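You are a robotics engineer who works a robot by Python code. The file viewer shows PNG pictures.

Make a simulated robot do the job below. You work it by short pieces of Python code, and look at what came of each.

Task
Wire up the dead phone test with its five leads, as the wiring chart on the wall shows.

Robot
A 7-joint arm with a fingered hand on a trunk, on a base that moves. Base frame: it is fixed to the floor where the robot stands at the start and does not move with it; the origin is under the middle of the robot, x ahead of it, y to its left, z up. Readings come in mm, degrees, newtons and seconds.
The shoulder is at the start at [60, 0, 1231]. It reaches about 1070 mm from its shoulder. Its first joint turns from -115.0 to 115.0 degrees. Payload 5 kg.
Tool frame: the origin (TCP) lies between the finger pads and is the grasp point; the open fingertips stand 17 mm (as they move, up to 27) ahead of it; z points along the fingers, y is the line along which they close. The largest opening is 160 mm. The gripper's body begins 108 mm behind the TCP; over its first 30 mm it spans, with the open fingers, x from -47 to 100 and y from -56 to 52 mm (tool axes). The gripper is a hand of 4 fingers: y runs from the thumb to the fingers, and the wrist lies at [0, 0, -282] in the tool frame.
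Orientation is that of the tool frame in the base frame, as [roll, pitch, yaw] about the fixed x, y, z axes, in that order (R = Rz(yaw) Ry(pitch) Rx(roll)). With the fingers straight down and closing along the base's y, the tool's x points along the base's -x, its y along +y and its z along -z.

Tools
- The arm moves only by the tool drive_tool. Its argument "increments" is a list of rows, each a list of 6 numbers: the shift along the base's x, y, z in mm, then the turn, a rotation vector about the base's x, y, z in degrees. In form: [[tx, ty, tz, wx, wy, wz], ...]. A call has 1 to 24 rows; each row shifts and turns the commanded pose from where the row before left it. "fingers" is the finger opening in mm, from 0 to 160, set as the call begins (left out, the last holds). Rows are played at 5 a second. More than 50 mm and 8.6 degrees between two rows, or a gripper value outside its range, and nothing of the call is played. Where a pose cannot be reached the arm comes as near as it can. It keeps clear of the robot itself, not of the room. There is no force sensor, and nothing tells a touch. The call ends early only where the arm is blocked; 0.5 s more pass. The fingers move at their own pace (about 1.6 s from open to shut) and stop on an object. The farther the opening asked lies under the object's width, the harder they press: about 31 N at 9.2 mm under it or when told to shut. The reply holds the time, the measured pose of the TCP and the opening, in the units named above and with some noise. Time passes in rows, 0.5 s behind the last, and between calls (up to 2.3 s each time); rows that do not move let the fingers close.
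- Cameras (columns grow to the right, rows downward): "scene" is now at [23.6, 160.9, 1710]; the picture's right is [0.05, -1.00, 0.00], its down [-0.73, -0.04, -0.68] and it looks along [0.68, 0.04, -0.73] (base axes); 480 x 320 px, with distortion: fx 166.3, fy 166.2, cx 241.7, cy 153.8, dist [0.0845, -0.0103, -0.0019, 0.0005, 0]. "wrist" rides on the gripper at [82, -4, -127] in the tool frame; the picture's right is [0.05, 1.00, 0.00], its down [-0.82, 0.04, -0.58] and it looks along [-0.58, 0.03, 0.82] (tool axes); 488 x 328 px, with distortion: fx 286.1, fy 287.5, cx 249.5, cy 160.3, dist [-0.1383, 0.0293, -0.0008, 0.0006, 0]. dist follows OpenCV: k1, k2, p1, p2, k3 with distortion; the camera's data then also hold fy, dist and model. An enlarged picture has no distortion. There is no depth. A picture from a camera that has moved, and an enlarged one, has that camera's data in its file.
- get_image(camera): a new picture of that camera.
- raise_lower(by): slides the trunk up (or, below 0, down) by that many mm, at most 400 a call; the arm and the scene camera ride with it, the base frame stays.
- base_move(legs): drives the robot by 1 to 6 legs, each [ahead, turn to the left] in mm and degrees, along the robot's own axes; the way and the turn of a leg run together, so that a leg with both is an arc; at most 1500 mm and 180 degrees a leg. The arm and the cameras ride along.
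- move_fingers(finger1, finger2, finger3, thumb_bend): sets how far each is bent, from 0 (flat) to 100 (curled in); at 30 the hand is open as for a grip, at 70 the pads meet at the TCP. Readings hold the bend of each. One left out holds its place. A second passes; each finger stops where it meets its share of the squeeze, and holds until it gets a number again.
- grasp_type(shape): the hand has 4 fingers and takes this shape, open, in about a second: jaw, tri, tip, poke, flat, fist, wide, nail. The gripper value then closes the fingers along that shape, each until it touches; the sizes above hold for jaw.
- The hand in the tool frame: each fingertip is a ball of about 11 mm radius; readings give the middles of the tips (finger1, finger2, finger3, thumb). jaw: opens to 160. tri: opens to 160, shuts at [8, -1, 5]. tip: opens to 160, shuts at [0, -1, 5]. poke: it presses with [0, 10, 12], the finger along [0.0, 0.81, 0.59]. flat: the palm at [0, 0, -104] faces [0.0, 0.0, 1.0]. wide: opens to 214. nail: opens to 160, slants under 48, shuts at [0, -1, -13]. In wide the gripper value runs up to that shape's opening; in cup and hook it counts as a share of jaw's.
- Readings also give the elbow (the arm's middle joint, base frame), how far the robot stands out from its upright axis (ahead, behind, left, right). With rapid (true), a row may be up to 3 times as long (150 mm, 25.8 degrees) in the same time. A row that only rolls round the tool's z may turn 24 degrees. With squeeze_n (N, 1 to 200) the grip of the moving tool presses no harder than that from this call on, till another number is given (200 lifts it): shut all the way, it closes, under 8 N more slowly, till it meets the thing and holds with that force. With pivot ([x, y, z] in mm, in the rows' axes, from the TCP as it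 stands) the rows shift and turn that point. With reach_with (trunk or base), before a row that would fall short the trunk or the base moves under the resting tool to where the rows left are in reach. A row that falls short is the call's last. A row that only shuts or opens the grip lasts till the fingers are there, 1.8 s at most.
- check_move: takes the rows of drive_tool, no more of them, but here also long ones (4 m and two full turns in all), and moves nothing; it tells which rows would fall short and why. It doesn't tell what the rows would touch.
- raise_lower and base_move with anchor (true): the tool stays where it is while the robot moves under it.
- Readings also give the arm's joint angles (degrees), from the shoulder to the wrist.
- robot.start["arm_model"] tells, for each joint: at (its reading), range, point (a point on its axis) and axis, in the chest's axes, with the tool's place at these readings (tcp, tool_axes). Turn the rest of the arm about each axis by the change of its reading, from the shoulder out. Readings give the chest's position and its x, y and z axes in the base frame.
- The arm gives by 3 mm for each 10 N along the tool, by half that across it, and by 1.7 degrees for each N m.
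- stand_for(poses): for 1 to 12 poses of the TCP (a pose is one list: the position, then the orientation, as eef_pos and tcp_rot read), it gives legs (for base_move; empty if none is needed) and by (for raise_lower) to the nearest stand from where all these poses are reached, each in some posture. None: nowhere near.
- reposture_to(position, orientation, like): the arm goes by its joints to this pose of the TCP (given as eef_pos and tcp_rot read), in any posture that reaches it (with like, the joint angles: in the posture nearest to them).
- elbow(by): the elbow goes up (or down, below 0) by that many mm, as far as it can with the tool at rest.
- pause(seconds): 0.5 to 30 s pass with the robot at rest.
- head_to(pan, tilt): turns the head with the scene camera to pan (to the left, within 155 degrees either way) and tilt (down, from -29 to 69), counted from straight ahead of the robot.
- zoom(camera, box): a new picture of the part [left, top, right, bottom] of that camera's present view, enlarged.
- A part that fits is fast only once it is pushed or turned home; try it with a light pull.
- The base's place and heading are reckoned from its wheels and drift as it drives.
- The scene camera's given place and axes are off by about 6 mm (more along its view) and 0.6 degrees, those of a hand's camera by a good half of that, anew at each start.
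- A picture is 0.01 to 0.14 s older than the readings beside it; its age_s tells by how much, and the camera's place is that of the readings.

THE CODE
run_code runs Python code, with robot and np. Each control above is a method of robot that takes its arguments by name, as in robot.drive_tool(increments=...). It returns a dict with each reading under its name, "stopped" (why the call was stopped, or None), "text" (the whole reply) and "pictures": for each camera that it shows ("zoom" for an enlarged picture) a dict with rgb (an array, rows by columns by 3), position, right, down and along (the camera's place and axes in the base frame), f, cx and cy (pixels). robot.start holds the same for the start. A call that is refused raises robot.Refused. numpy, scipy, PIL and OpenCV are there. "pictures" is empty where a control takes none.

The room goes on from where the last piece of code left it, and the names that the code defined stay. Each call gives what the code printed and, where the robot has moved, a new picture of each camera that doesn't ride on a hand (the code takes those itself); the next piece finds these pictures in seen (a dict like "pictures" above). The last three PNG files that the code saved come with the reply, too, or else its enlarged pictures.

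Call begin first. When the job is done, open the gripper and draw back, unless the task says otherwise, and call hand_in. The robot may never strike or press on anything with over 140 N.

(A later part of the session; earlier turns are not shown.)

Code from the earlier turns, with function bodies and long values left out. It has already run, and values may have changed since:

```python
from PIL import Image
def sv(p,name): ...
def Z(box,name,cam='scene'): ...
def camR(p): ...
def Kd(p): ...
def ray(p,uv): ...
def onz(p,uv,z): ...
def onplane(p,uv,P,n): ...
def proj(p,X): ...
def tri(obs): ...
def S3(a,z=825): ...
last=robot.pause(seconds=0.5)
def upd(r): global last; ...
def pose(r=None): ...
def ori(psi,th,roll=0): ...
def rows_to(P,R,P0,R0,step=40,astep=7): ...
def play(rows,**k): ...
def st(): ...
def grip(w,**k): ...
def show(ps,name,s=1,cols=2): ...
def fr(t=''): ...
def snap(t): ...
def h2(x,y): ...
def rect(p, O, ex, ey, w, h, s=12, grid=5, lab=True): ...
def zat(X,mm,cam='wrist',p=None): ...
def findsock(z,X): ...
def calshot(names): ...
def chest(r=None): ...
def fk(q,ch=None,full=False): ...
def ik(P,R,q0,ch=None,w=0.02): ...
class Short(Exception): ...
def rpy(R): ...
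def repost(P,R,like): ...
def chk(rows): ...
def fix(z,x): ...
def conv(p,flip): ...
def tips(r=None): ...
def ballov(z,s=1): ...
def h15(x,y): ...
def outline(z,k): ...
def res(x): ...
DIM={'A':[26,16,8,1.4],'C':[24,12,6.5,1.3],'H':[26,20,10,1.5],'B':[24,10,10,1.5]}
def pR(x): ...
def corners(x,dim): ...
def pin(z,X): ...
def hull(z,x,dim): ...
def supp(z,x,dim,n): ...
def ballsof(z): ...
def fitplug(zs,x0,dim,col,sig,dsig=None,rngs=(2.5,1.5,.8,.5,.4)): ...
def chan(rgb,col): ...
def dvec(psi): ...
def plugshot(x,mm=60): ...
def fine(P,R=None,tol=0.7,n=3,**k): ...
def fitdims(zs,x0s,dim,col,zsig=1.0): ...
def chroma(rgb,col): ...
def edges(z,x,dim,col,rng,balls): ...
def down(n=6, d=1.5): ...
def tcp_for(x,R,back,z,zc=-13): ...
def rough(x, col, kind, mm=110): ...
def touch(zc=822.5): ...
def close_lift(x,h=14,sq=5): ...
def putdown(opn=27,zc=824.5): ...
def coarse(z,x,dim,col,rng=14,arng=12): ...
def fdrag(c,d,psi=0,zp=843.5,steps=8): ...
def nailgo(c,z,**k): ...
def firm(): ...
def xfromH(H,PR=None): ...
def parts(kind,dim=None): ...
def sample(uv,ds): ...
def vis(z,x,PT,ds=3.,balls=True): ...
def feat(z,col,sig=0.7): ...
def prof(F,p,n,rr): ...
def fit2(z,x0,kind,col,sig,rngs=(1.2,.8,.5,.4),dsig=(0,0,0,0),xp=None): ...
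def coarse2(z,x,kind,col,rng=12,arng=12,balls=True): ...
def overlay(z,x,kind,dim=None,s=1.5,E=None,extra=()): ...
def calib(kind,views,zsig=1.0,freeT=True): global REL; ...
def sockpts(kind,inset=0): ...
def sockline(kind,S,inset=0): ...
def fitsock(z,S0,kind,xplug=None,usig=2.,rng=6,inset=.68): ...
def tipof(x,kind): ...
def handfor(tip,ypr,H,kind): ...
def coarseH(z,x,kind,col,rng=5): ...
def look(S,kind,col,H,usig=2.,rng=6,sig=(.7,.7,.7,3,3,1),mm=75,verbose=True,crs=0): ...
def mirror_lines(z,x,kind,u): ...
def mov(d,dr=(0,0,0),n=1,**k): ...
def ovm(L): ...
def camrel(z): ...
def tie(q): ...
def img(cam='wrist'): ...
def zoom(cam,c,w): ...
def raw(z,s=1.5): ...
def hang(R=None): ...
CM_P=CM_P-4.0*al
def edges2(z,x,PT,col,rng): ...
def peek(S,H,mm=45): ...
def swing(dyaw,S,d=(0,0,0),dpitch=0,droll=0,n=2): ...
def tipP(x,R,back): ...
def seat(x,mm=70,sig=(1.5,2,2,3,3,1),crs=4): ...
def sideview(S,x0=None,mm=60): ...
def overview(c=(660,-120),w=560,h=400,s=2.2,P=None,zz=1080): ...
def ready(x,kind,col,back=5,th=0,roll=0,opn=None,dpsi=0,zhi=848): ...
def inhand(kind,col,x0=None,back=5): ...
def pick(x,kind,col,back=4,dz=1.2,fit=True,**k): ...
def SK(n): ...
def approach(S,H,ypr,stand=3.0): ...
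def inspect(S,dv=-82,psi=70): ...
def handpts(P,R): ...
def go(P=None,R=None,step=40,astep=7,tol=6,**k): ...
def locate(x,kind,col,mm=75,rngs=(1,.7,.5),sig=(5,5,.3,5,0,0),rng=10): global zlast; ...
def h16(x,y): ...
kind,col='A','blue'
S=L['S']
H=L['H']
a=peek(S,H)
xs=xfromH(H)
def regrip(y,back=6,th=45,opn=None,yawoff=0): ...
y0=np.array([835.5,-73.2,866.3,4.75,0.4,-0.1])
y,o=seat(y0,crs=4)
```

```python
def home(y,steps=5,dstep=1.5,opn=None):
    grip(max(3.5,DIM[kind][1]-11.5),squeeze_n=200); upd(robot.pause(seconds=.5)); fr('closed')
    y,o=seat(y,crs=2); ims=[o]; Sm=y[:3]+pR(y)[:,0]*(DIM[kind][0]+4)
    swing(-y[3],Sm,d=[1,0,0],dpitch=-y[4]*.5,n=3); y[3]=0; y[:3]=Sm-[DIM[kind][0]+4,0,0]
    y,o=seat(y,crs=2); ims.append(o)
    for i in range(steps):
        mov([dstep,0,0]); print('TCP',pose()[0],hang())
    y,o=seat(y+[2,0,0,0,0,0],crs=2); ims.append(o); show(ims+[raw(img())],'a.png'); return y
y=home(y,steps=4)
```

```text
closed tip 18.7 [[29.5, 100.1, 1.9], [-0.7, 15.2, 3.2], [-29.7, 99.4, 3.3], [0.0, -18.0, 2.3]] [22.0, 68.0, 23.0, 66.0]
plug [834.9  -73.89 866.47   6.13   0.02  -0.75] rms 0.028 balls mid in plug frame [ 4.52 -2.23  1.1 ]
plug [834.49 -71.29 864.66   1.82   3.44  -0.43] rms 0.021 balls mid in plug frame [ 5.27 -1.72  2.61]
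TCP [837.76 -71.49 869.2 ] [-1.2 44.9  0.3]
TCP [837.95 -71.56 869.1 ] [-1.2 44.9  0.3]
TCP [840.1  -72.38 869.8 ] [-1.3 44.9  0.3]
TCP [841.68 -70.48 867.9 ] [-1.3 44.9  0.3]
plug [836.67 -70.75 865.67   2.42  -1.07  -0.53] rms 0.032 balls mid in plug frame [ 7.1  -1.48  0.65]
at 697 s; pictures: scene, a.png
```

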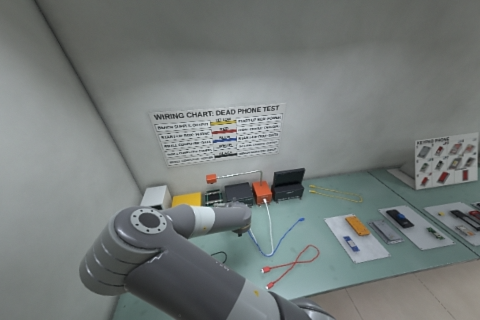

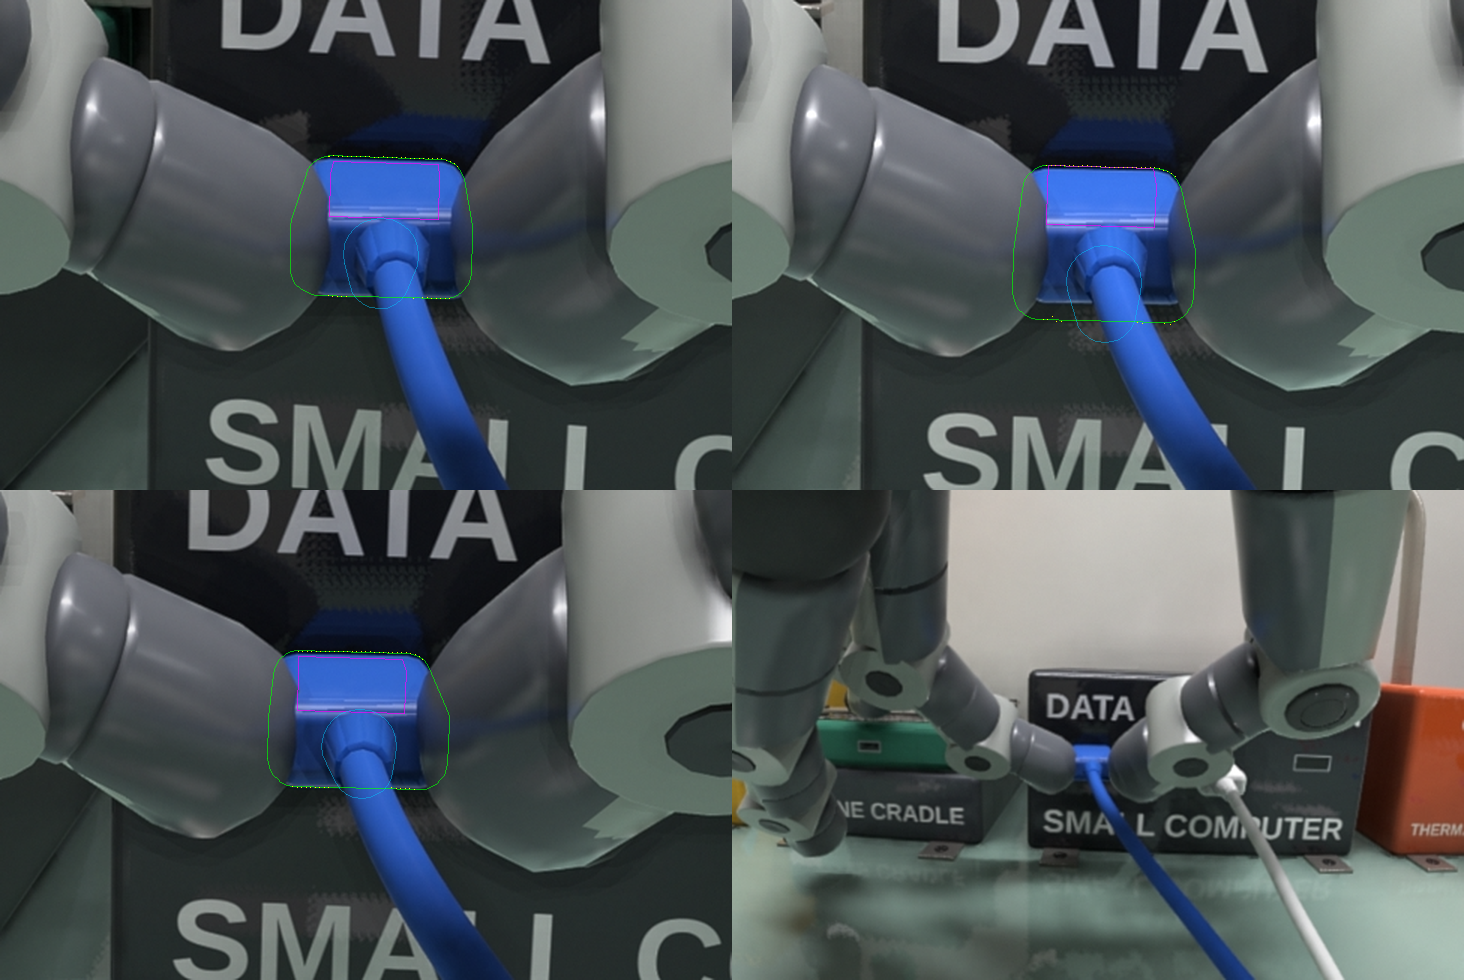

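```python
ims=[raw(zat(y[:3]+[25,0,3],35))]
for i in range(3):
    mov([1.5,0,0]); print('TCP',pose()[0],hang()); ims.append(raw(zat(y[:3]+[25,0,3],35)))
show(ims,'a.png')
```

```text
TCP [841.81 -70.42 867.9 ] [-1.3 44.9  0.3]
TCP [842.   -70.48 867.8 ] [-1.2 44.8  0.3]
TCP [841.53 -70.95 869.4 ] [-1.2 44.8  0.3]
at 699 s; pictures: scene, a.png
```

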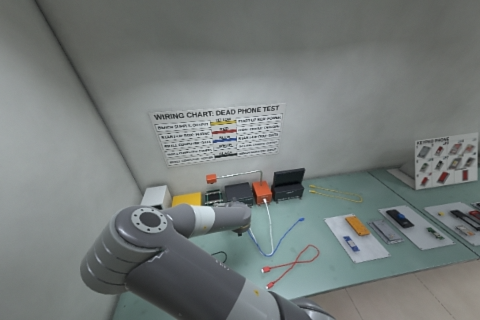

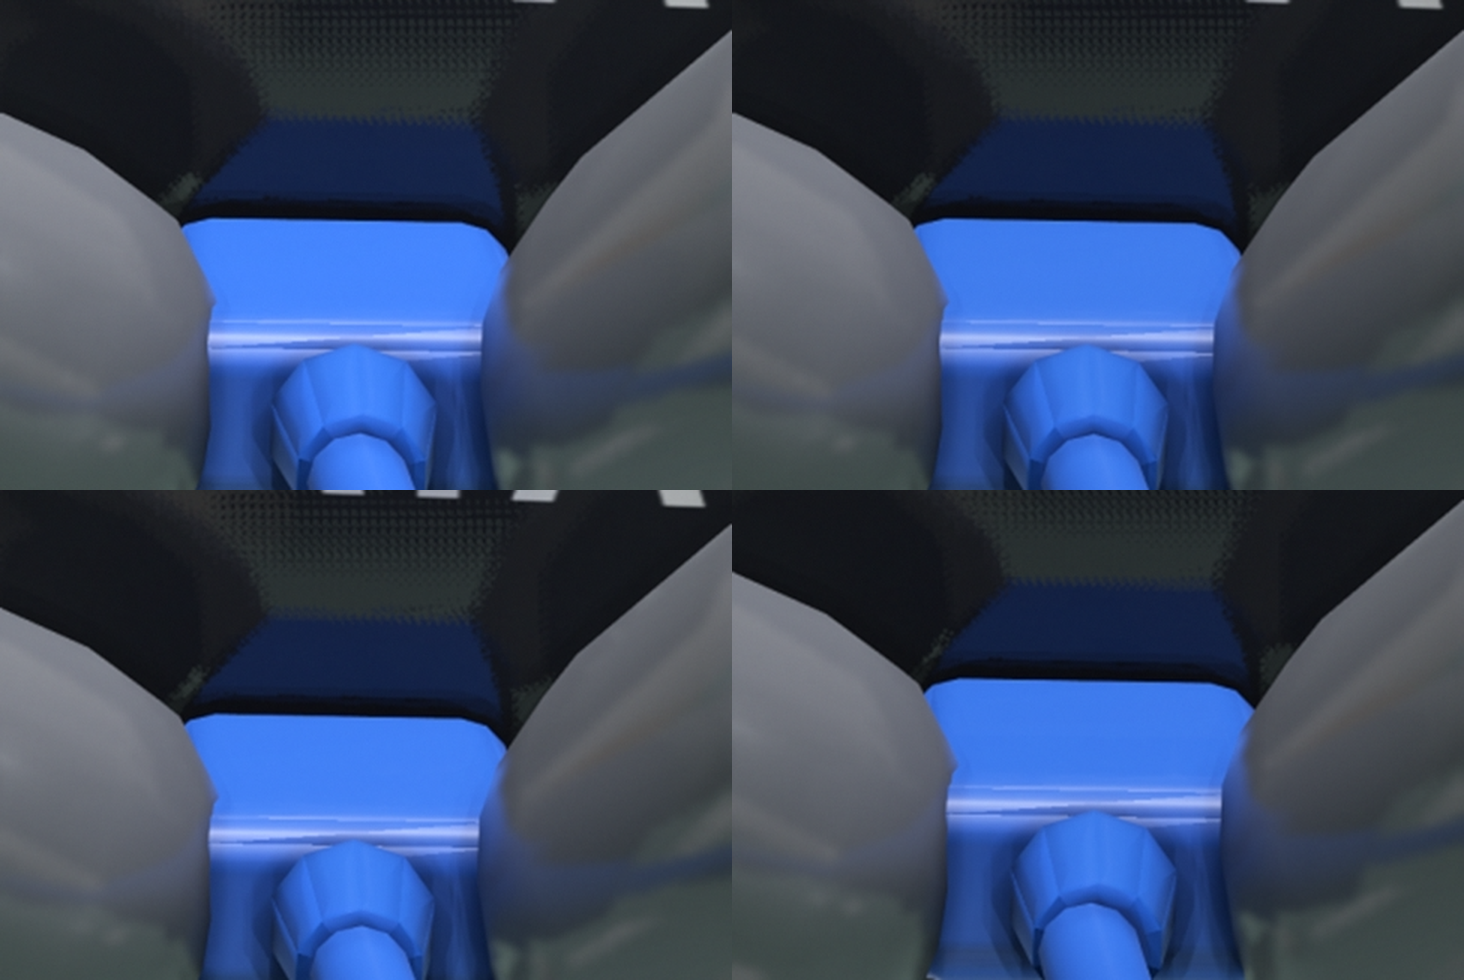

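```python
ims=[]
for d in (-6.5,-1.5,-1.0,7.0,-4.5):
    mov([d,0,0],n=2); print(d,'TCP',pose()[0],hang()); ims.append(raw(zat(y[:3]+[25,0,3],35),1.0))
grip(28,squeeze_n=200); R=pose()[1]; mov(-R[:,2]*30,n=3); mov([0,0,25],n=2)
show(ims,'a.png',cols=3)
upd(robot.grasp_type(shape='nail')); grip(40)
o=inspect(np.array([866.5,-70.2,868.5]),dv=82,psi=-70); show(o,'b.png')
```

```text
-6.5 TCP [841.4 -70.7 870.4] [-1.3 45.   0.5]
-1.5 TCP [841.18 -70.73 870.5 ] [-1.3 45.   0.4]
-1.0 TCP [841.02 -70.89 870.1 ] [-1.1 45.   0.4]
7.0 TCP [841.87 -70.86 869.7 ] [-1.1 45.   0.3]
-4.5 TCP [840.17 -70.92 869.2 ] [-1.2 44.9  0.3]
plug [840.04 -69.46 867.7    0.92  -0.96  -1.39] front [868.23 -69.   867.23] 0.0257473395761518
at 715 s; pictures: scene, a.png, b.png
```

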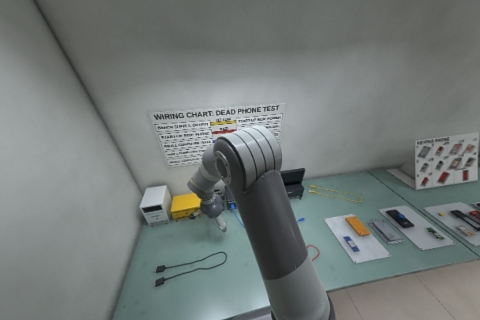

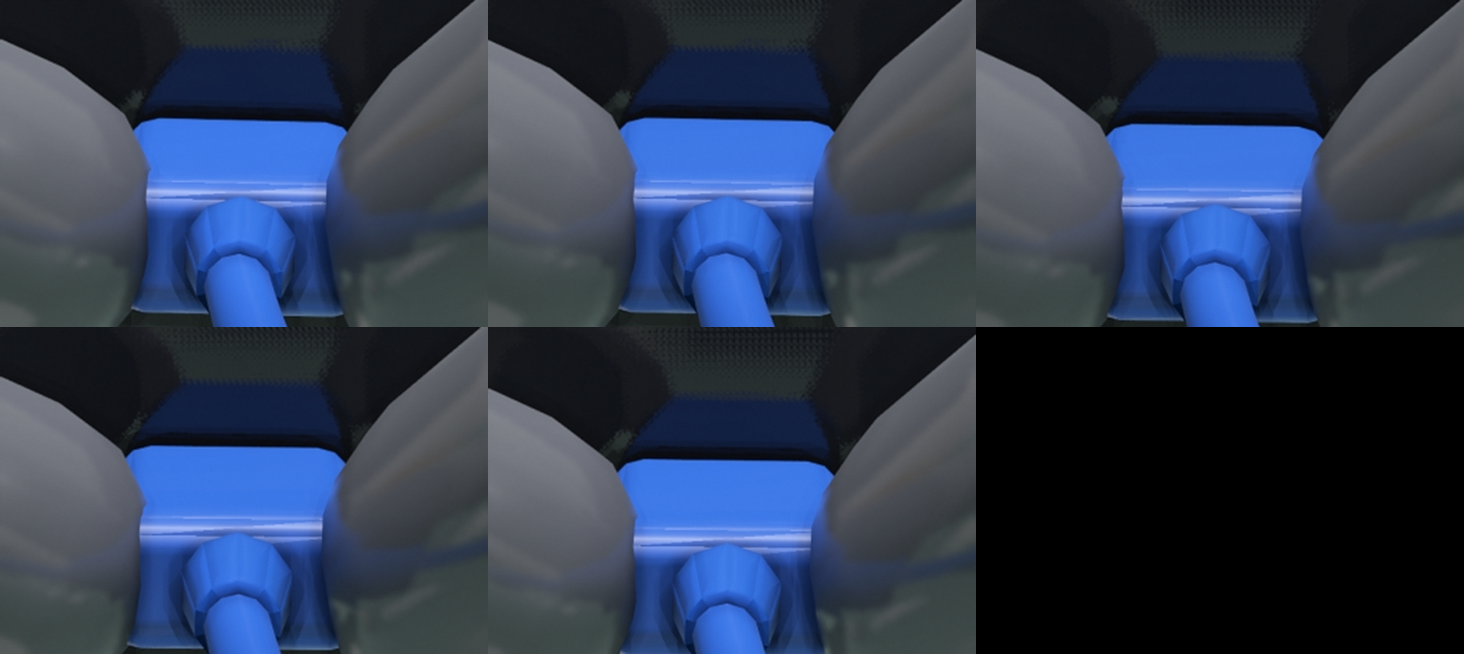

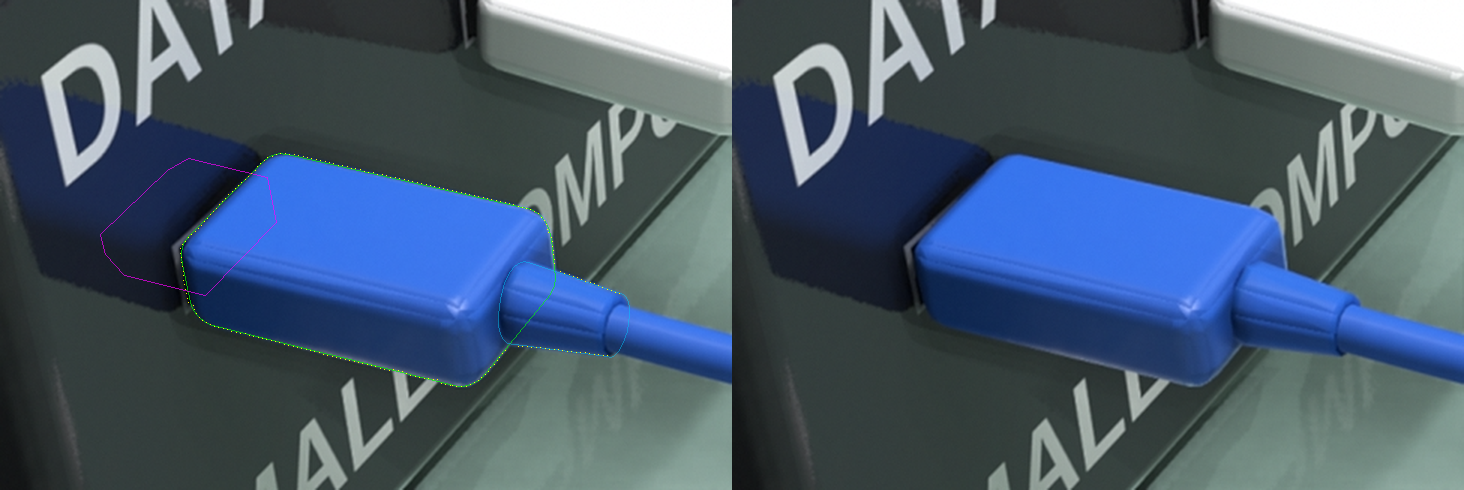

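```python
p,o=overview(c=(660,-250),w=600,h=420,s=2.2); Image.fromarray(o).save('a.png'); st()
```

```text
P [ 509.63 -250.36 1082.  ] z [ 0.01  0.   -1.  ] y [-0.01  1.    0.  ] w 159.1 q [110.3, 71.4, 131.0, 141.6, -87.4, 120.5, -89.9] elb [ 201.19 -484.05 1283.7 ] chest [ 235.99 -138.36 1135.7 ]
at 723 s; pictures: scene, a.png
```

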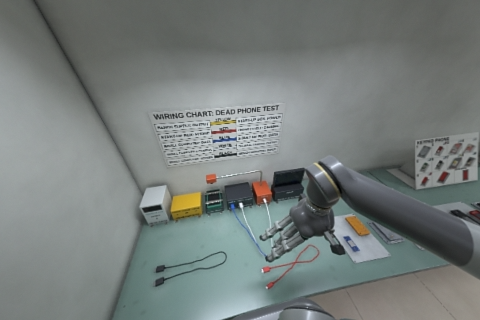

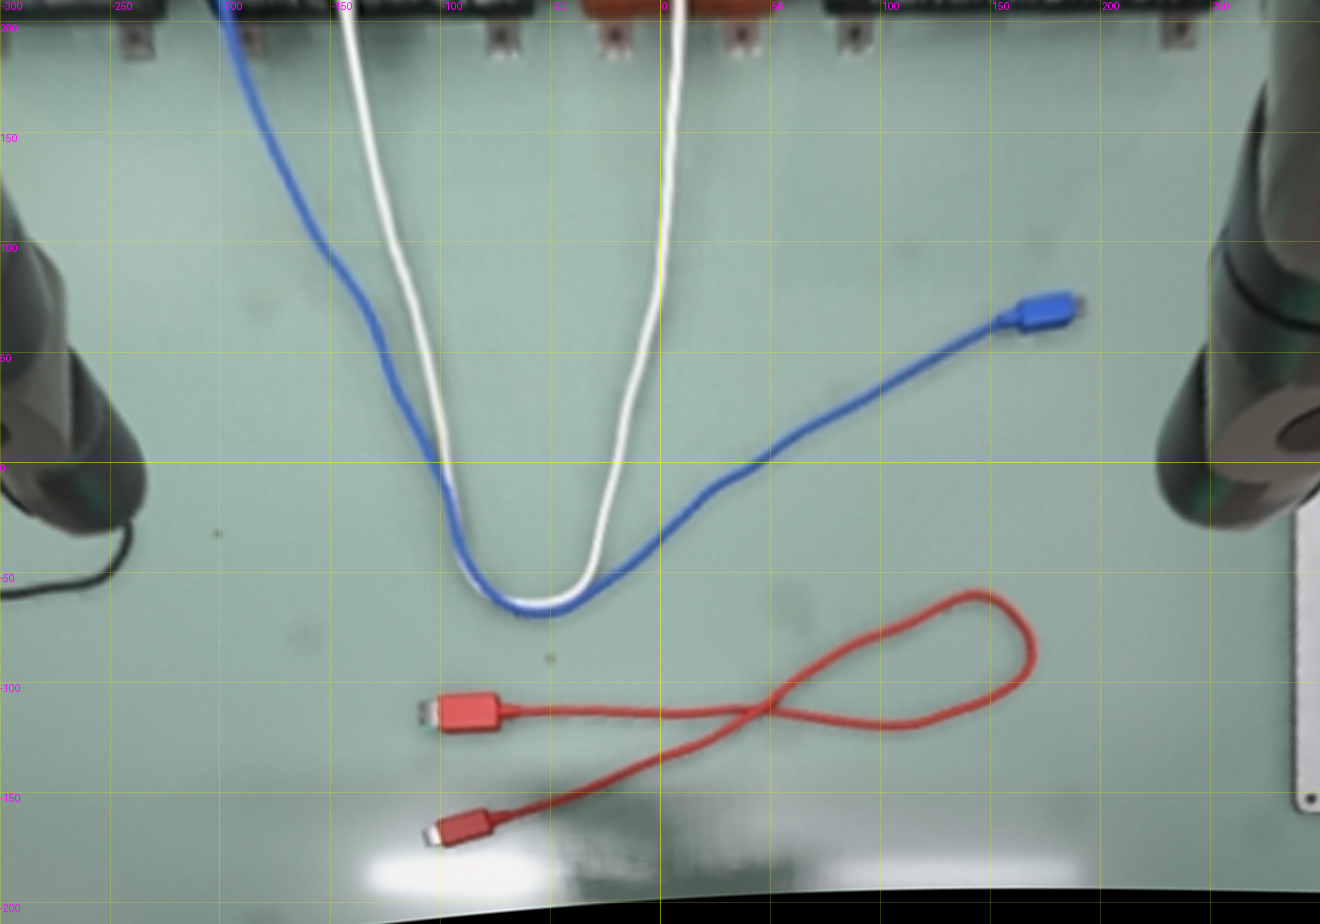

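```python
kind,col='C','blue'
go([680,-380,960],ori(-30,0)); st(); go([722,-416,915],ori(-90,0)); st()
grip(23.5,squeeze_n=200)
x,rms,o=locate(np.array([726,-412,0,-80,0,0.]),'C','blue',mm=80); print(x,rms); print(tips())
p=img(); o2=rect(p,[790,-440,822],[0,-1,0],[1,0,0],240,200,3,20); show([o,o2],'a.png')
```

```text
P [ 681.51 -381.21  960.  ] z [-0.01 -0.   -1.  ] y [ 0.51  0.86 -0.01] w 159.1 q [93.4, 76.4, 97.5, 118.1, -110.1, 110.5, -69.8] elb [ 314.8  -515.73 1229.7 ] chest [ 236.24 -138.55 1135.1 ]
P [ 719.8 -414.7  914.1] z [ 0.   -0.01 -1.  ] y [1. 0. 0.] w 159.1 q [89.2, 85.5, 94.2, 110.9, -121.8, 112.9, -15.0] elb [ 341.59 -524.22 1176.4 ] chest [ 237.07 -139.25 1142.7 ]
[ 725.17 -411.13  824.81  -80.72    0.      0.  ] 0.02274002602221961
[[ 843.98 -384.94  931.35]
 [ 740.13 -415.65  928.34]
 [ 840.89 -444.88  927.37]
 [ 693.43 -416.22  929.16]]
at 730 s; pictures: scene, a.png
```

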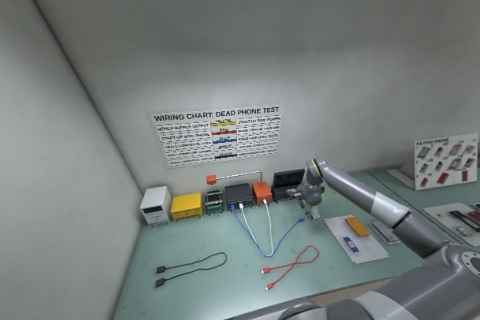

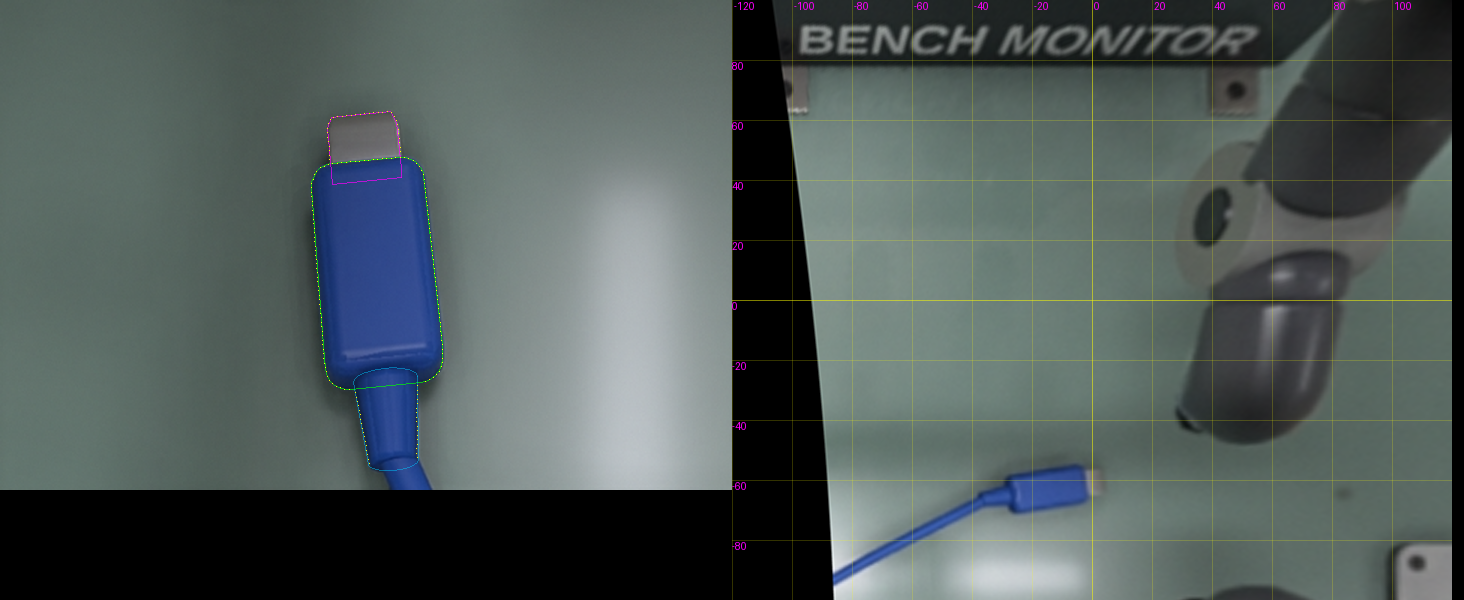

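```python
H=pick(x,'C','blue',back=3.8,dpsi=-9); st()
```

```text
loc [ 725.26 -409.77  825.67  -80.46    0.      0.  ] 0.034007871396421654
loc [ 727.93 -409.72  826.28  -80.42    0.      0.  ] 0.0395185855890212 off [0.58 0.38]
touch z 821.7 roll -0.1
shut nail 4.3 [[29.4, 107.9, -1.8], [0.4, 12.2, -12.0], [-30.0, 107.2, -2.2], [0.2, -17.2, -13.1]] [16.0, 74.0, 17.0, 59.0]
lift nail 4.5 [[30.4, 101.3, 0.5], [0.4, 12.2, -12.0], [-29.9, 100.3, 1.9], [0.2, -17.2, -13.1]] [21.0, 74.0, 22.0, 59.0]
firm w=1.3 fingers 131.0 [[30.3, 125.8, -17.1], [0.0, 11.5, -12.0], [-30.2, 126.7, -16.0], [0.2, -16.8, -12.5]] [0.0, 74.0, 0.0, 60.0]
in hand rear [ 5.56 -2.61 -5.59] tip [-26.28  -2.68  -2.72] yaw,pitch,roll [-0.13 -5.15  7.86] rms 0.021
P [ 727.04 -412.27  845.9 ] z [-0.   -0.01 -1.  ] y [ 1.    0.01 -0.  ] w 131.0 q [88.3, 93.0, 88.7, 110.3, -128.8, 109.5, -13.8] elb [ 346.56 -524.51 1132.6 ] chest [ 236.53 -139.28 1151.9 ]
at 741 s; pictures: scene, a.png
```

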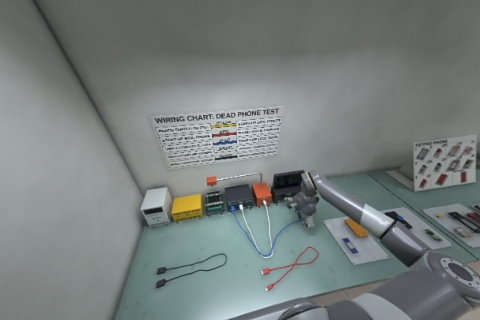

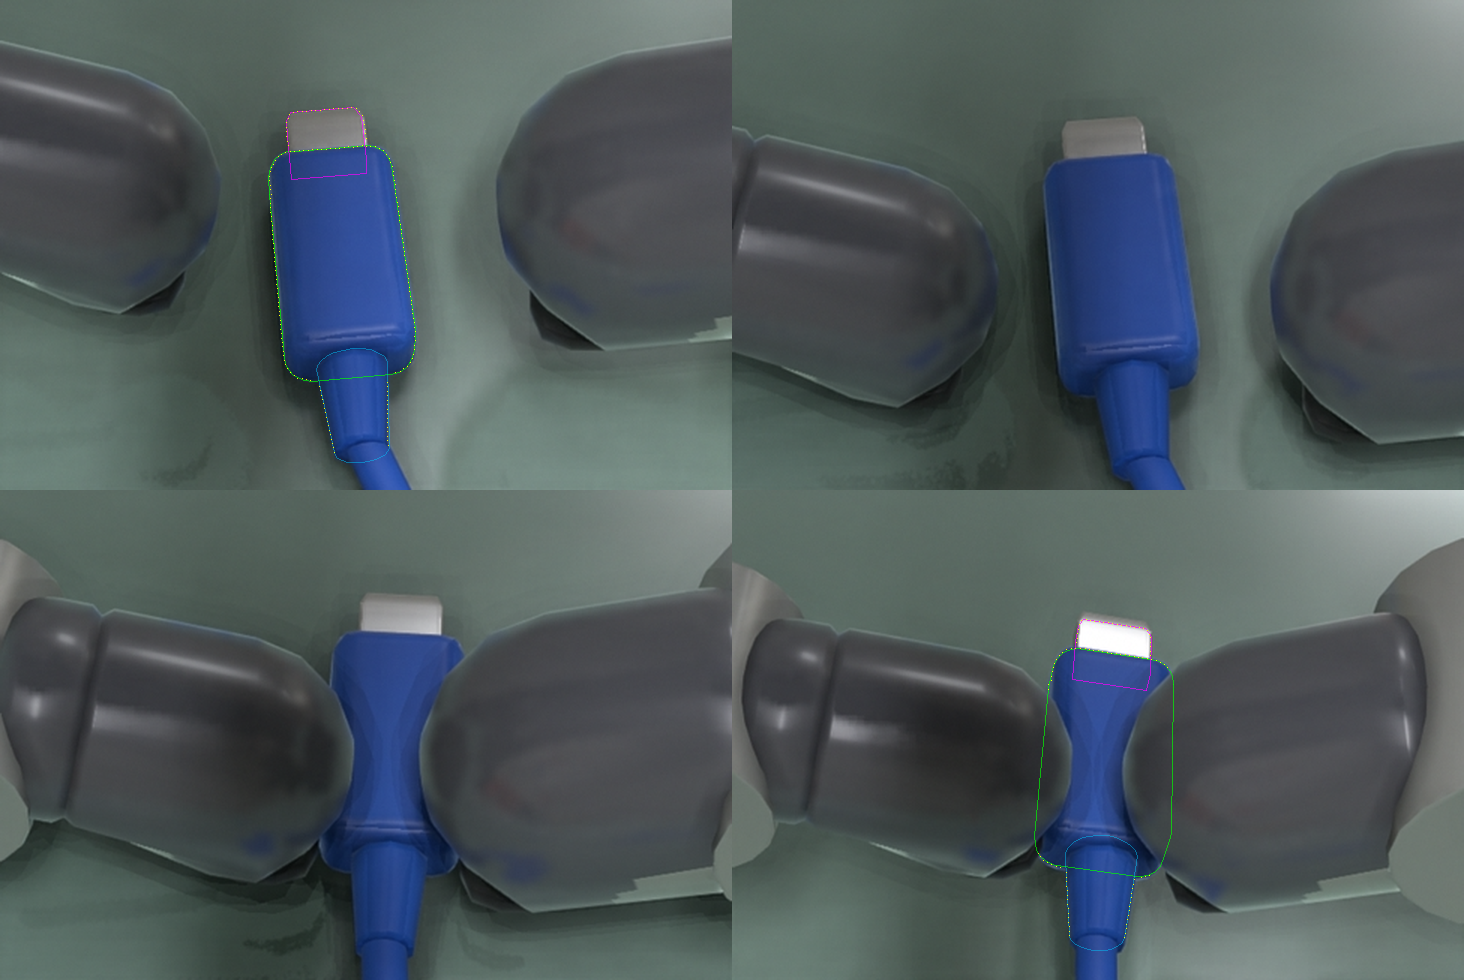

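```python
go([715,-410,920],ori(-90,0),step=20); go([700,-300,1020],ori(-50,0),step=25); go([710,-80,1030],ori(-5,0),step=25); go([730,110,940],ori(10,0),step=25); go([760,118,885],ori(8,0),step=20); st()
xh,H,o1,_=inhand('C','blue',xfromH(H)); w=img(); p=img('scene'); z=zat(np.array([700,-80,830.]),650,'scene',p); show([raw(w),o1,raw(z)],'a.png')
```

```text
P [762.16 119.75 884.3 ] z [ 0.01 -0.   -1.  ] y [-0.14  0.99 -0.  ] w 129.7 q [24.6, 81.7, 87.5, 106.2, -115.4, 103.1, -49.0] elb [ 664.81 -263.52 1193.3 ] chest [ 236.05 -139.76 1139.3 ]
in hand rear [ 8.17 -2.58 -5.71] tip [-23.78  -1.36  -5.59] yaw,pitch,roll [ 2.18 -0.21  7.68] rms 0.044
at 750 s; pictures: scene, a.png
```

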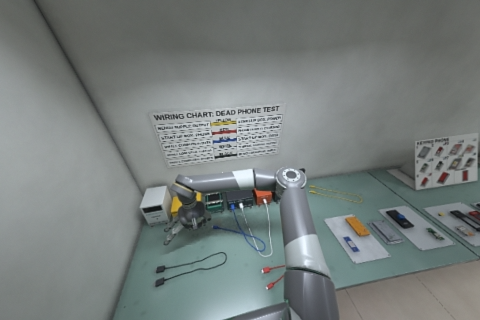

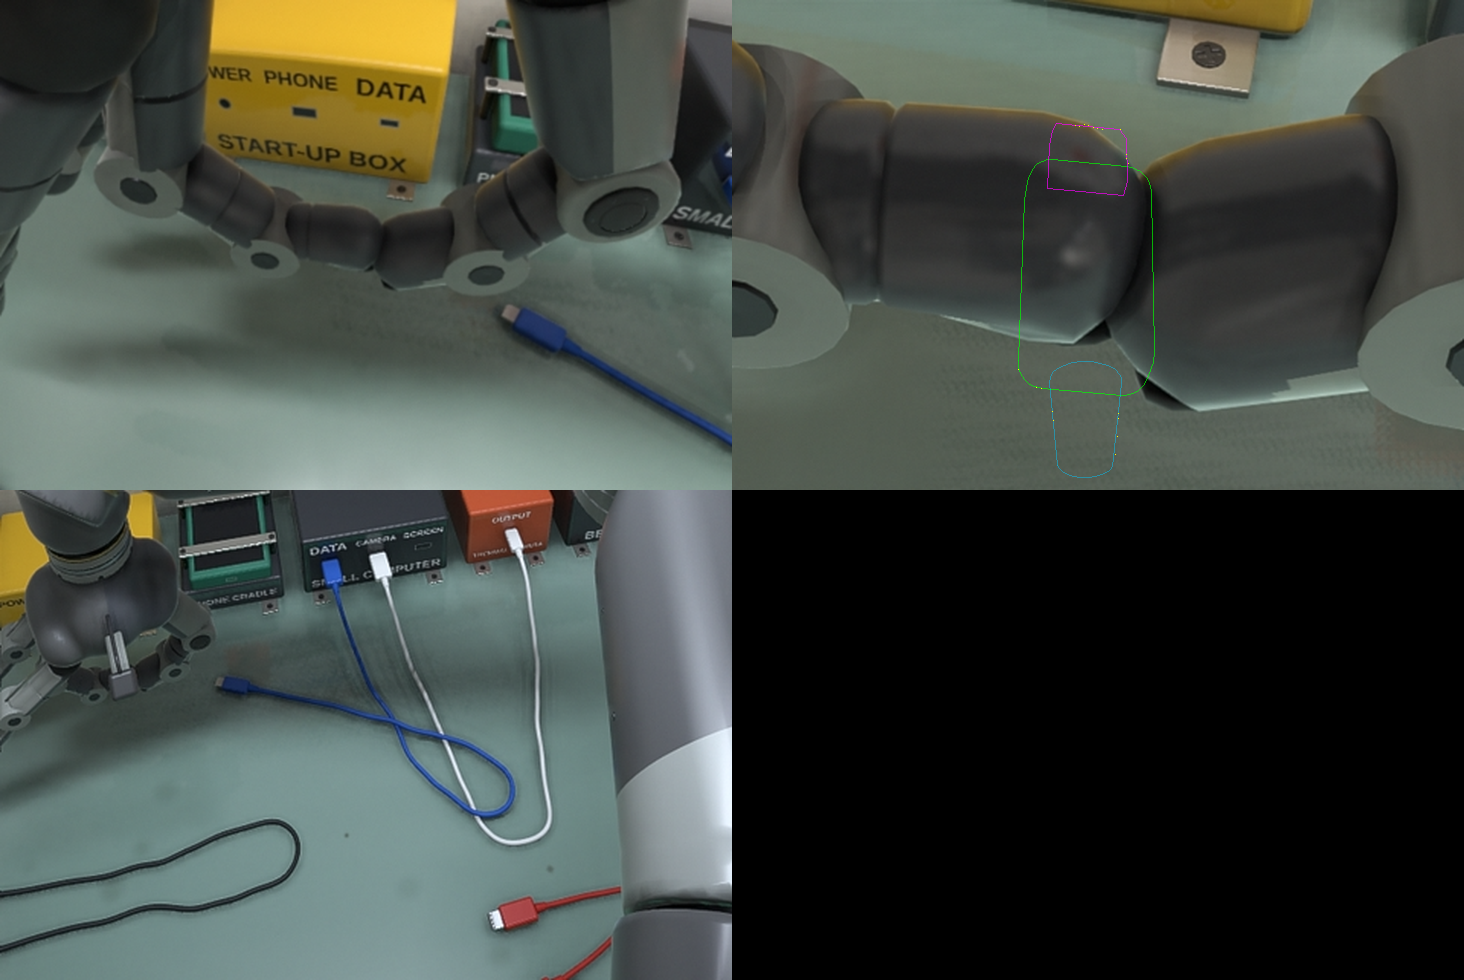

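```python
a=onz(w,(562/1.5,343/1.5),826); b=onz(w,(507/1.5,312/1.5),826); psi=np.degrees(np.arctan2(*(b-a)[1::-1])); print(a,b,psi)
upd(robot.grasp_type(shape='nail')); grip(23.5,squeeze_n=200)
go([a[0],a[1],890],ori(psi,0))
H=pick(np.r_[a[:2],0,psi,0,0],'C','blue',back=4.5,dz=1.8); st()
```

```text
[777.89  21.66 826.  ] [789.95  49.14 826.  ] 66.29565403067056
loc [777.48  20.84 825.78  66.44   0.     0.  ] 0.0390721098701448
loc [780.01  20.82 825.43  66.6    0.     0.  ] 0.021733368301357768 off [-0.54  0.44]
touch z 823.0 roll -0.0
shut nail 4.4 [[30.0, 112.8, -5.8], [0.1, 11.9, -12.1], [-30.0, 108.4, -1.4], [-0.1, -16.6, -13.5]] [12.0, 74.0, 16.0, 59.0]
lift nail 4.4 [[29.3, 102.3, 1.2], [0.1, 11.9, -12.1], [-30.3, 101.1, 2.2], [-0.1, -16.6, -13.5]] [21.0, 74.0, 22.0, 59.0]
firm w=1.3 fingers 130.3 [[30.3, 125.0, -14.6], [-0.2, 11.5, -12.2], [-30.3, 126.1, -15.6], [0.5, -17.0, -11.6]] [1.0, 74.0, 0.0, 59.0]
in hand rear [ 2.39 -3.09  0.08] tip [-29.57  -3.08  -0.93] yaw,pitch,roll [0.   1.81 8.32] rms 0.020
P [780.72  25.36 848.5 ] z [ 0.  0. -1.] y [-0.92  0.4  -0.  ] w 130.3 q [36.0, 79.3, 81.0, 110.4, -111.1, 93.2, -111.5] elb [ 625.76 -327.67 1205.6 ] chest [ 237.13 -138.11 1142.7 ]
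at 766 s; pictures: scene, a.png
```

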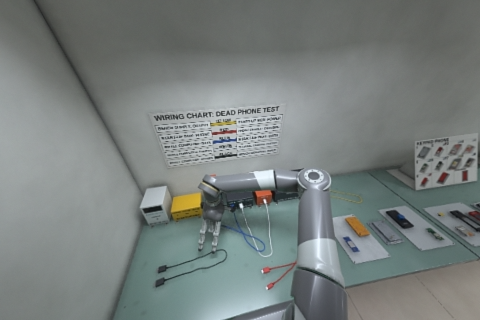

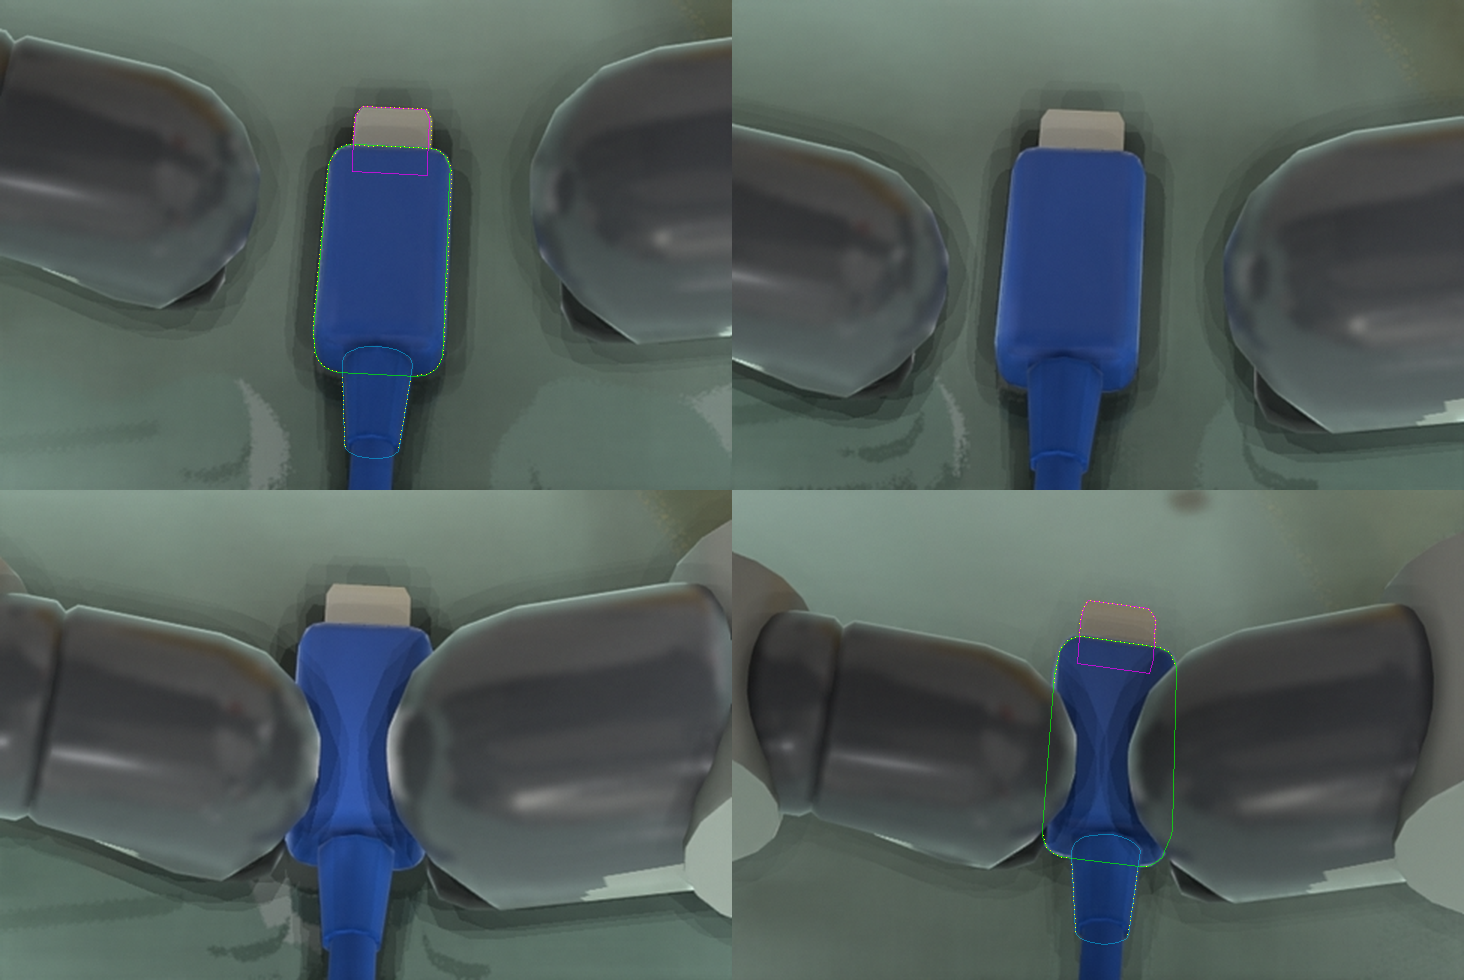

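```python
ims=[]
for P,ps in (([778,55,866],50),([775,90,872],30),([775,112,872],10)):
    go(P,ori(ps,0),step=10,astep=4); xh,H,o1,_=inhand('C','blue',xfromH(H)); ims.append(o1)
show(ims+[raw(img())],'a.png')
```

```text
in hand rear [ 1.43 -3.1   1.22] tip [-30.53  -3.09   0.09] yaw,pitch,roll [0.01 2.02 8.44] rms 0.028
in hand rear [ 1.25 -3.1   1.52] tip [-30.7   -3.11   0.29] yaw,pitch,roll [-0.01  2.2   8.45] rms 0.021
in hand rear [ 1.13 -3.14  1.69] tip [-30.81  -3.11   0.41] yaw,pitch,roll [0.06 2.29 8.56] rms 0.029
at 770 s; pictures: scene, a.png
```

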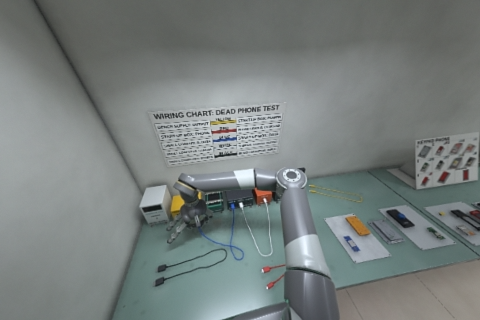

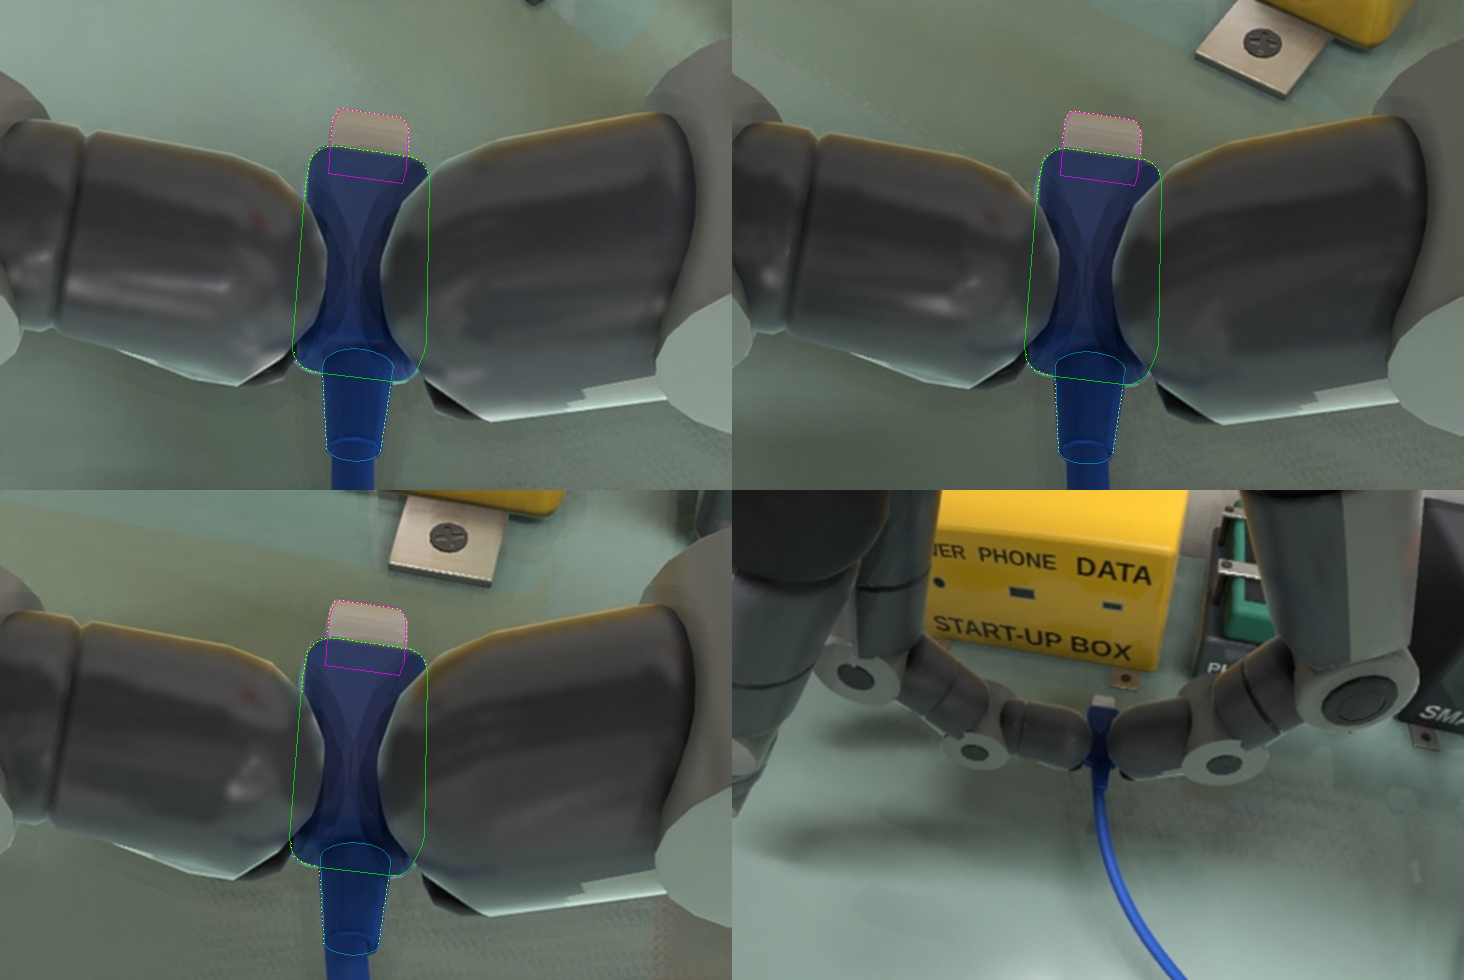

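```python
def slideH(H,zt):
    c=H[0]+H[1][:,0]*12; k=(zt-CM_P[2])/(c[2]-CM_P[2]); return (H[0]+(c-CM_P)*(k-1),H[1])
H=slideH(H,-1.8); print(H[0]); UF=866.5
L=approach(SK('sbD')+[0,1,0],H,[6.5,0,0],stand=3.5); print(tips())
```

```text
[ 3.29 -3.15 -1.32]
TCP [825.22 120.16 869.9 ] sock [867.93 125.02 869.52] n 144 tip-sock [-15.57  -5.49   2.62] ypr [9.22 0.53 0.37] tip in hand [-26.83  -3.8   -2.76] rms 0.035 0.044
TCP [835.27 126.94 866.6 ] sock [869.26 124.3  868.91] n 144 tip-sock [-6.26 -0.04 -2.1 ] ypr [ 4.64 -3.32  0.07] tip in hand [-27.54  -4.22  -0.64] rms 0.069 0.036
TCP [836.31 125.64 868.5 ] sock [868.77 123.98 869.2 ] n 144 tip-sock [-4.23 -1.41 -1.58] ypr [ 4.46 -5.37 -0.  ] tip in hand [-28.    -4.78   0.46] rms 0.034 0.037
[ 3.5 -2.4 -9. ]
[[798.27 250.02 864.72]
 [836.74 131.2  886.74]
 [858.6  254.23 862.92]
 [837.26 111.27 884.36]]
at 774 s; pictures: scene, a.png
```

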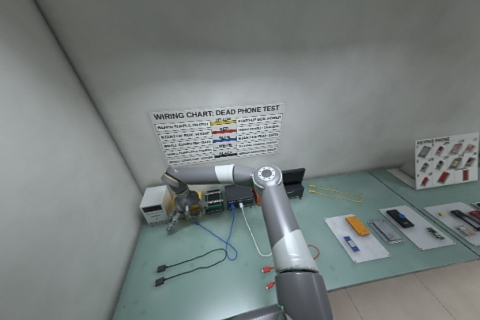

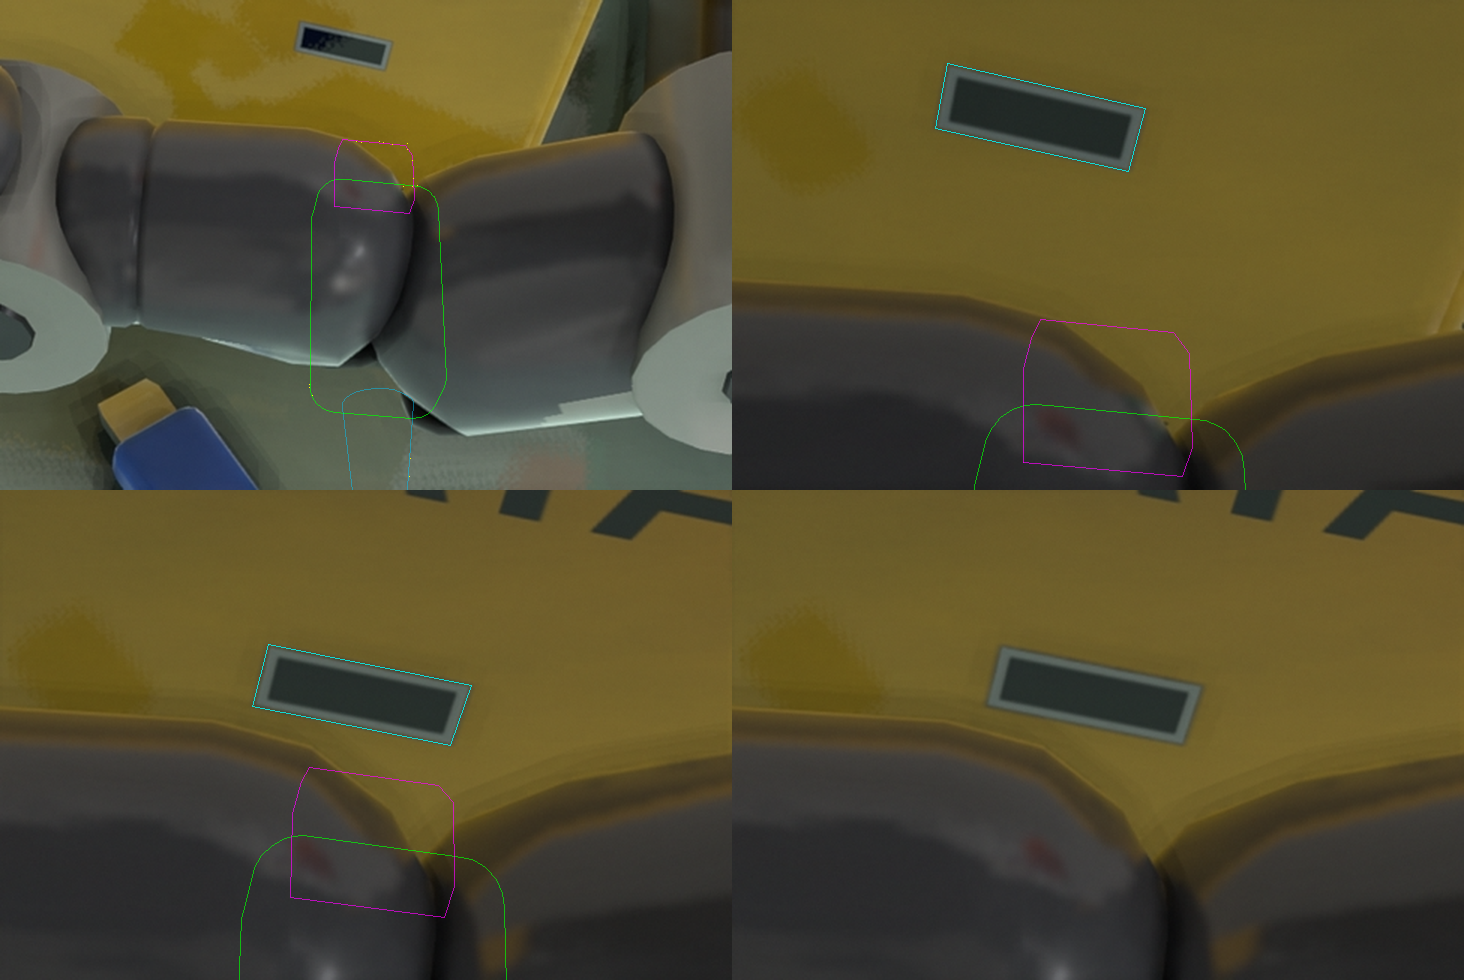

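```python
mov([-25,0,10],n=2); go([790,110,900],ori(20,0)); upd(robot.grasp_type(shape='nail')); w=img()
o=rect(w,[800,110,826],[0,-1,0],[1,0,0],160,120,6,10); show([raw(w),o],'a.png')
```

```text
at 778 s; pictures: scene, a.png
```

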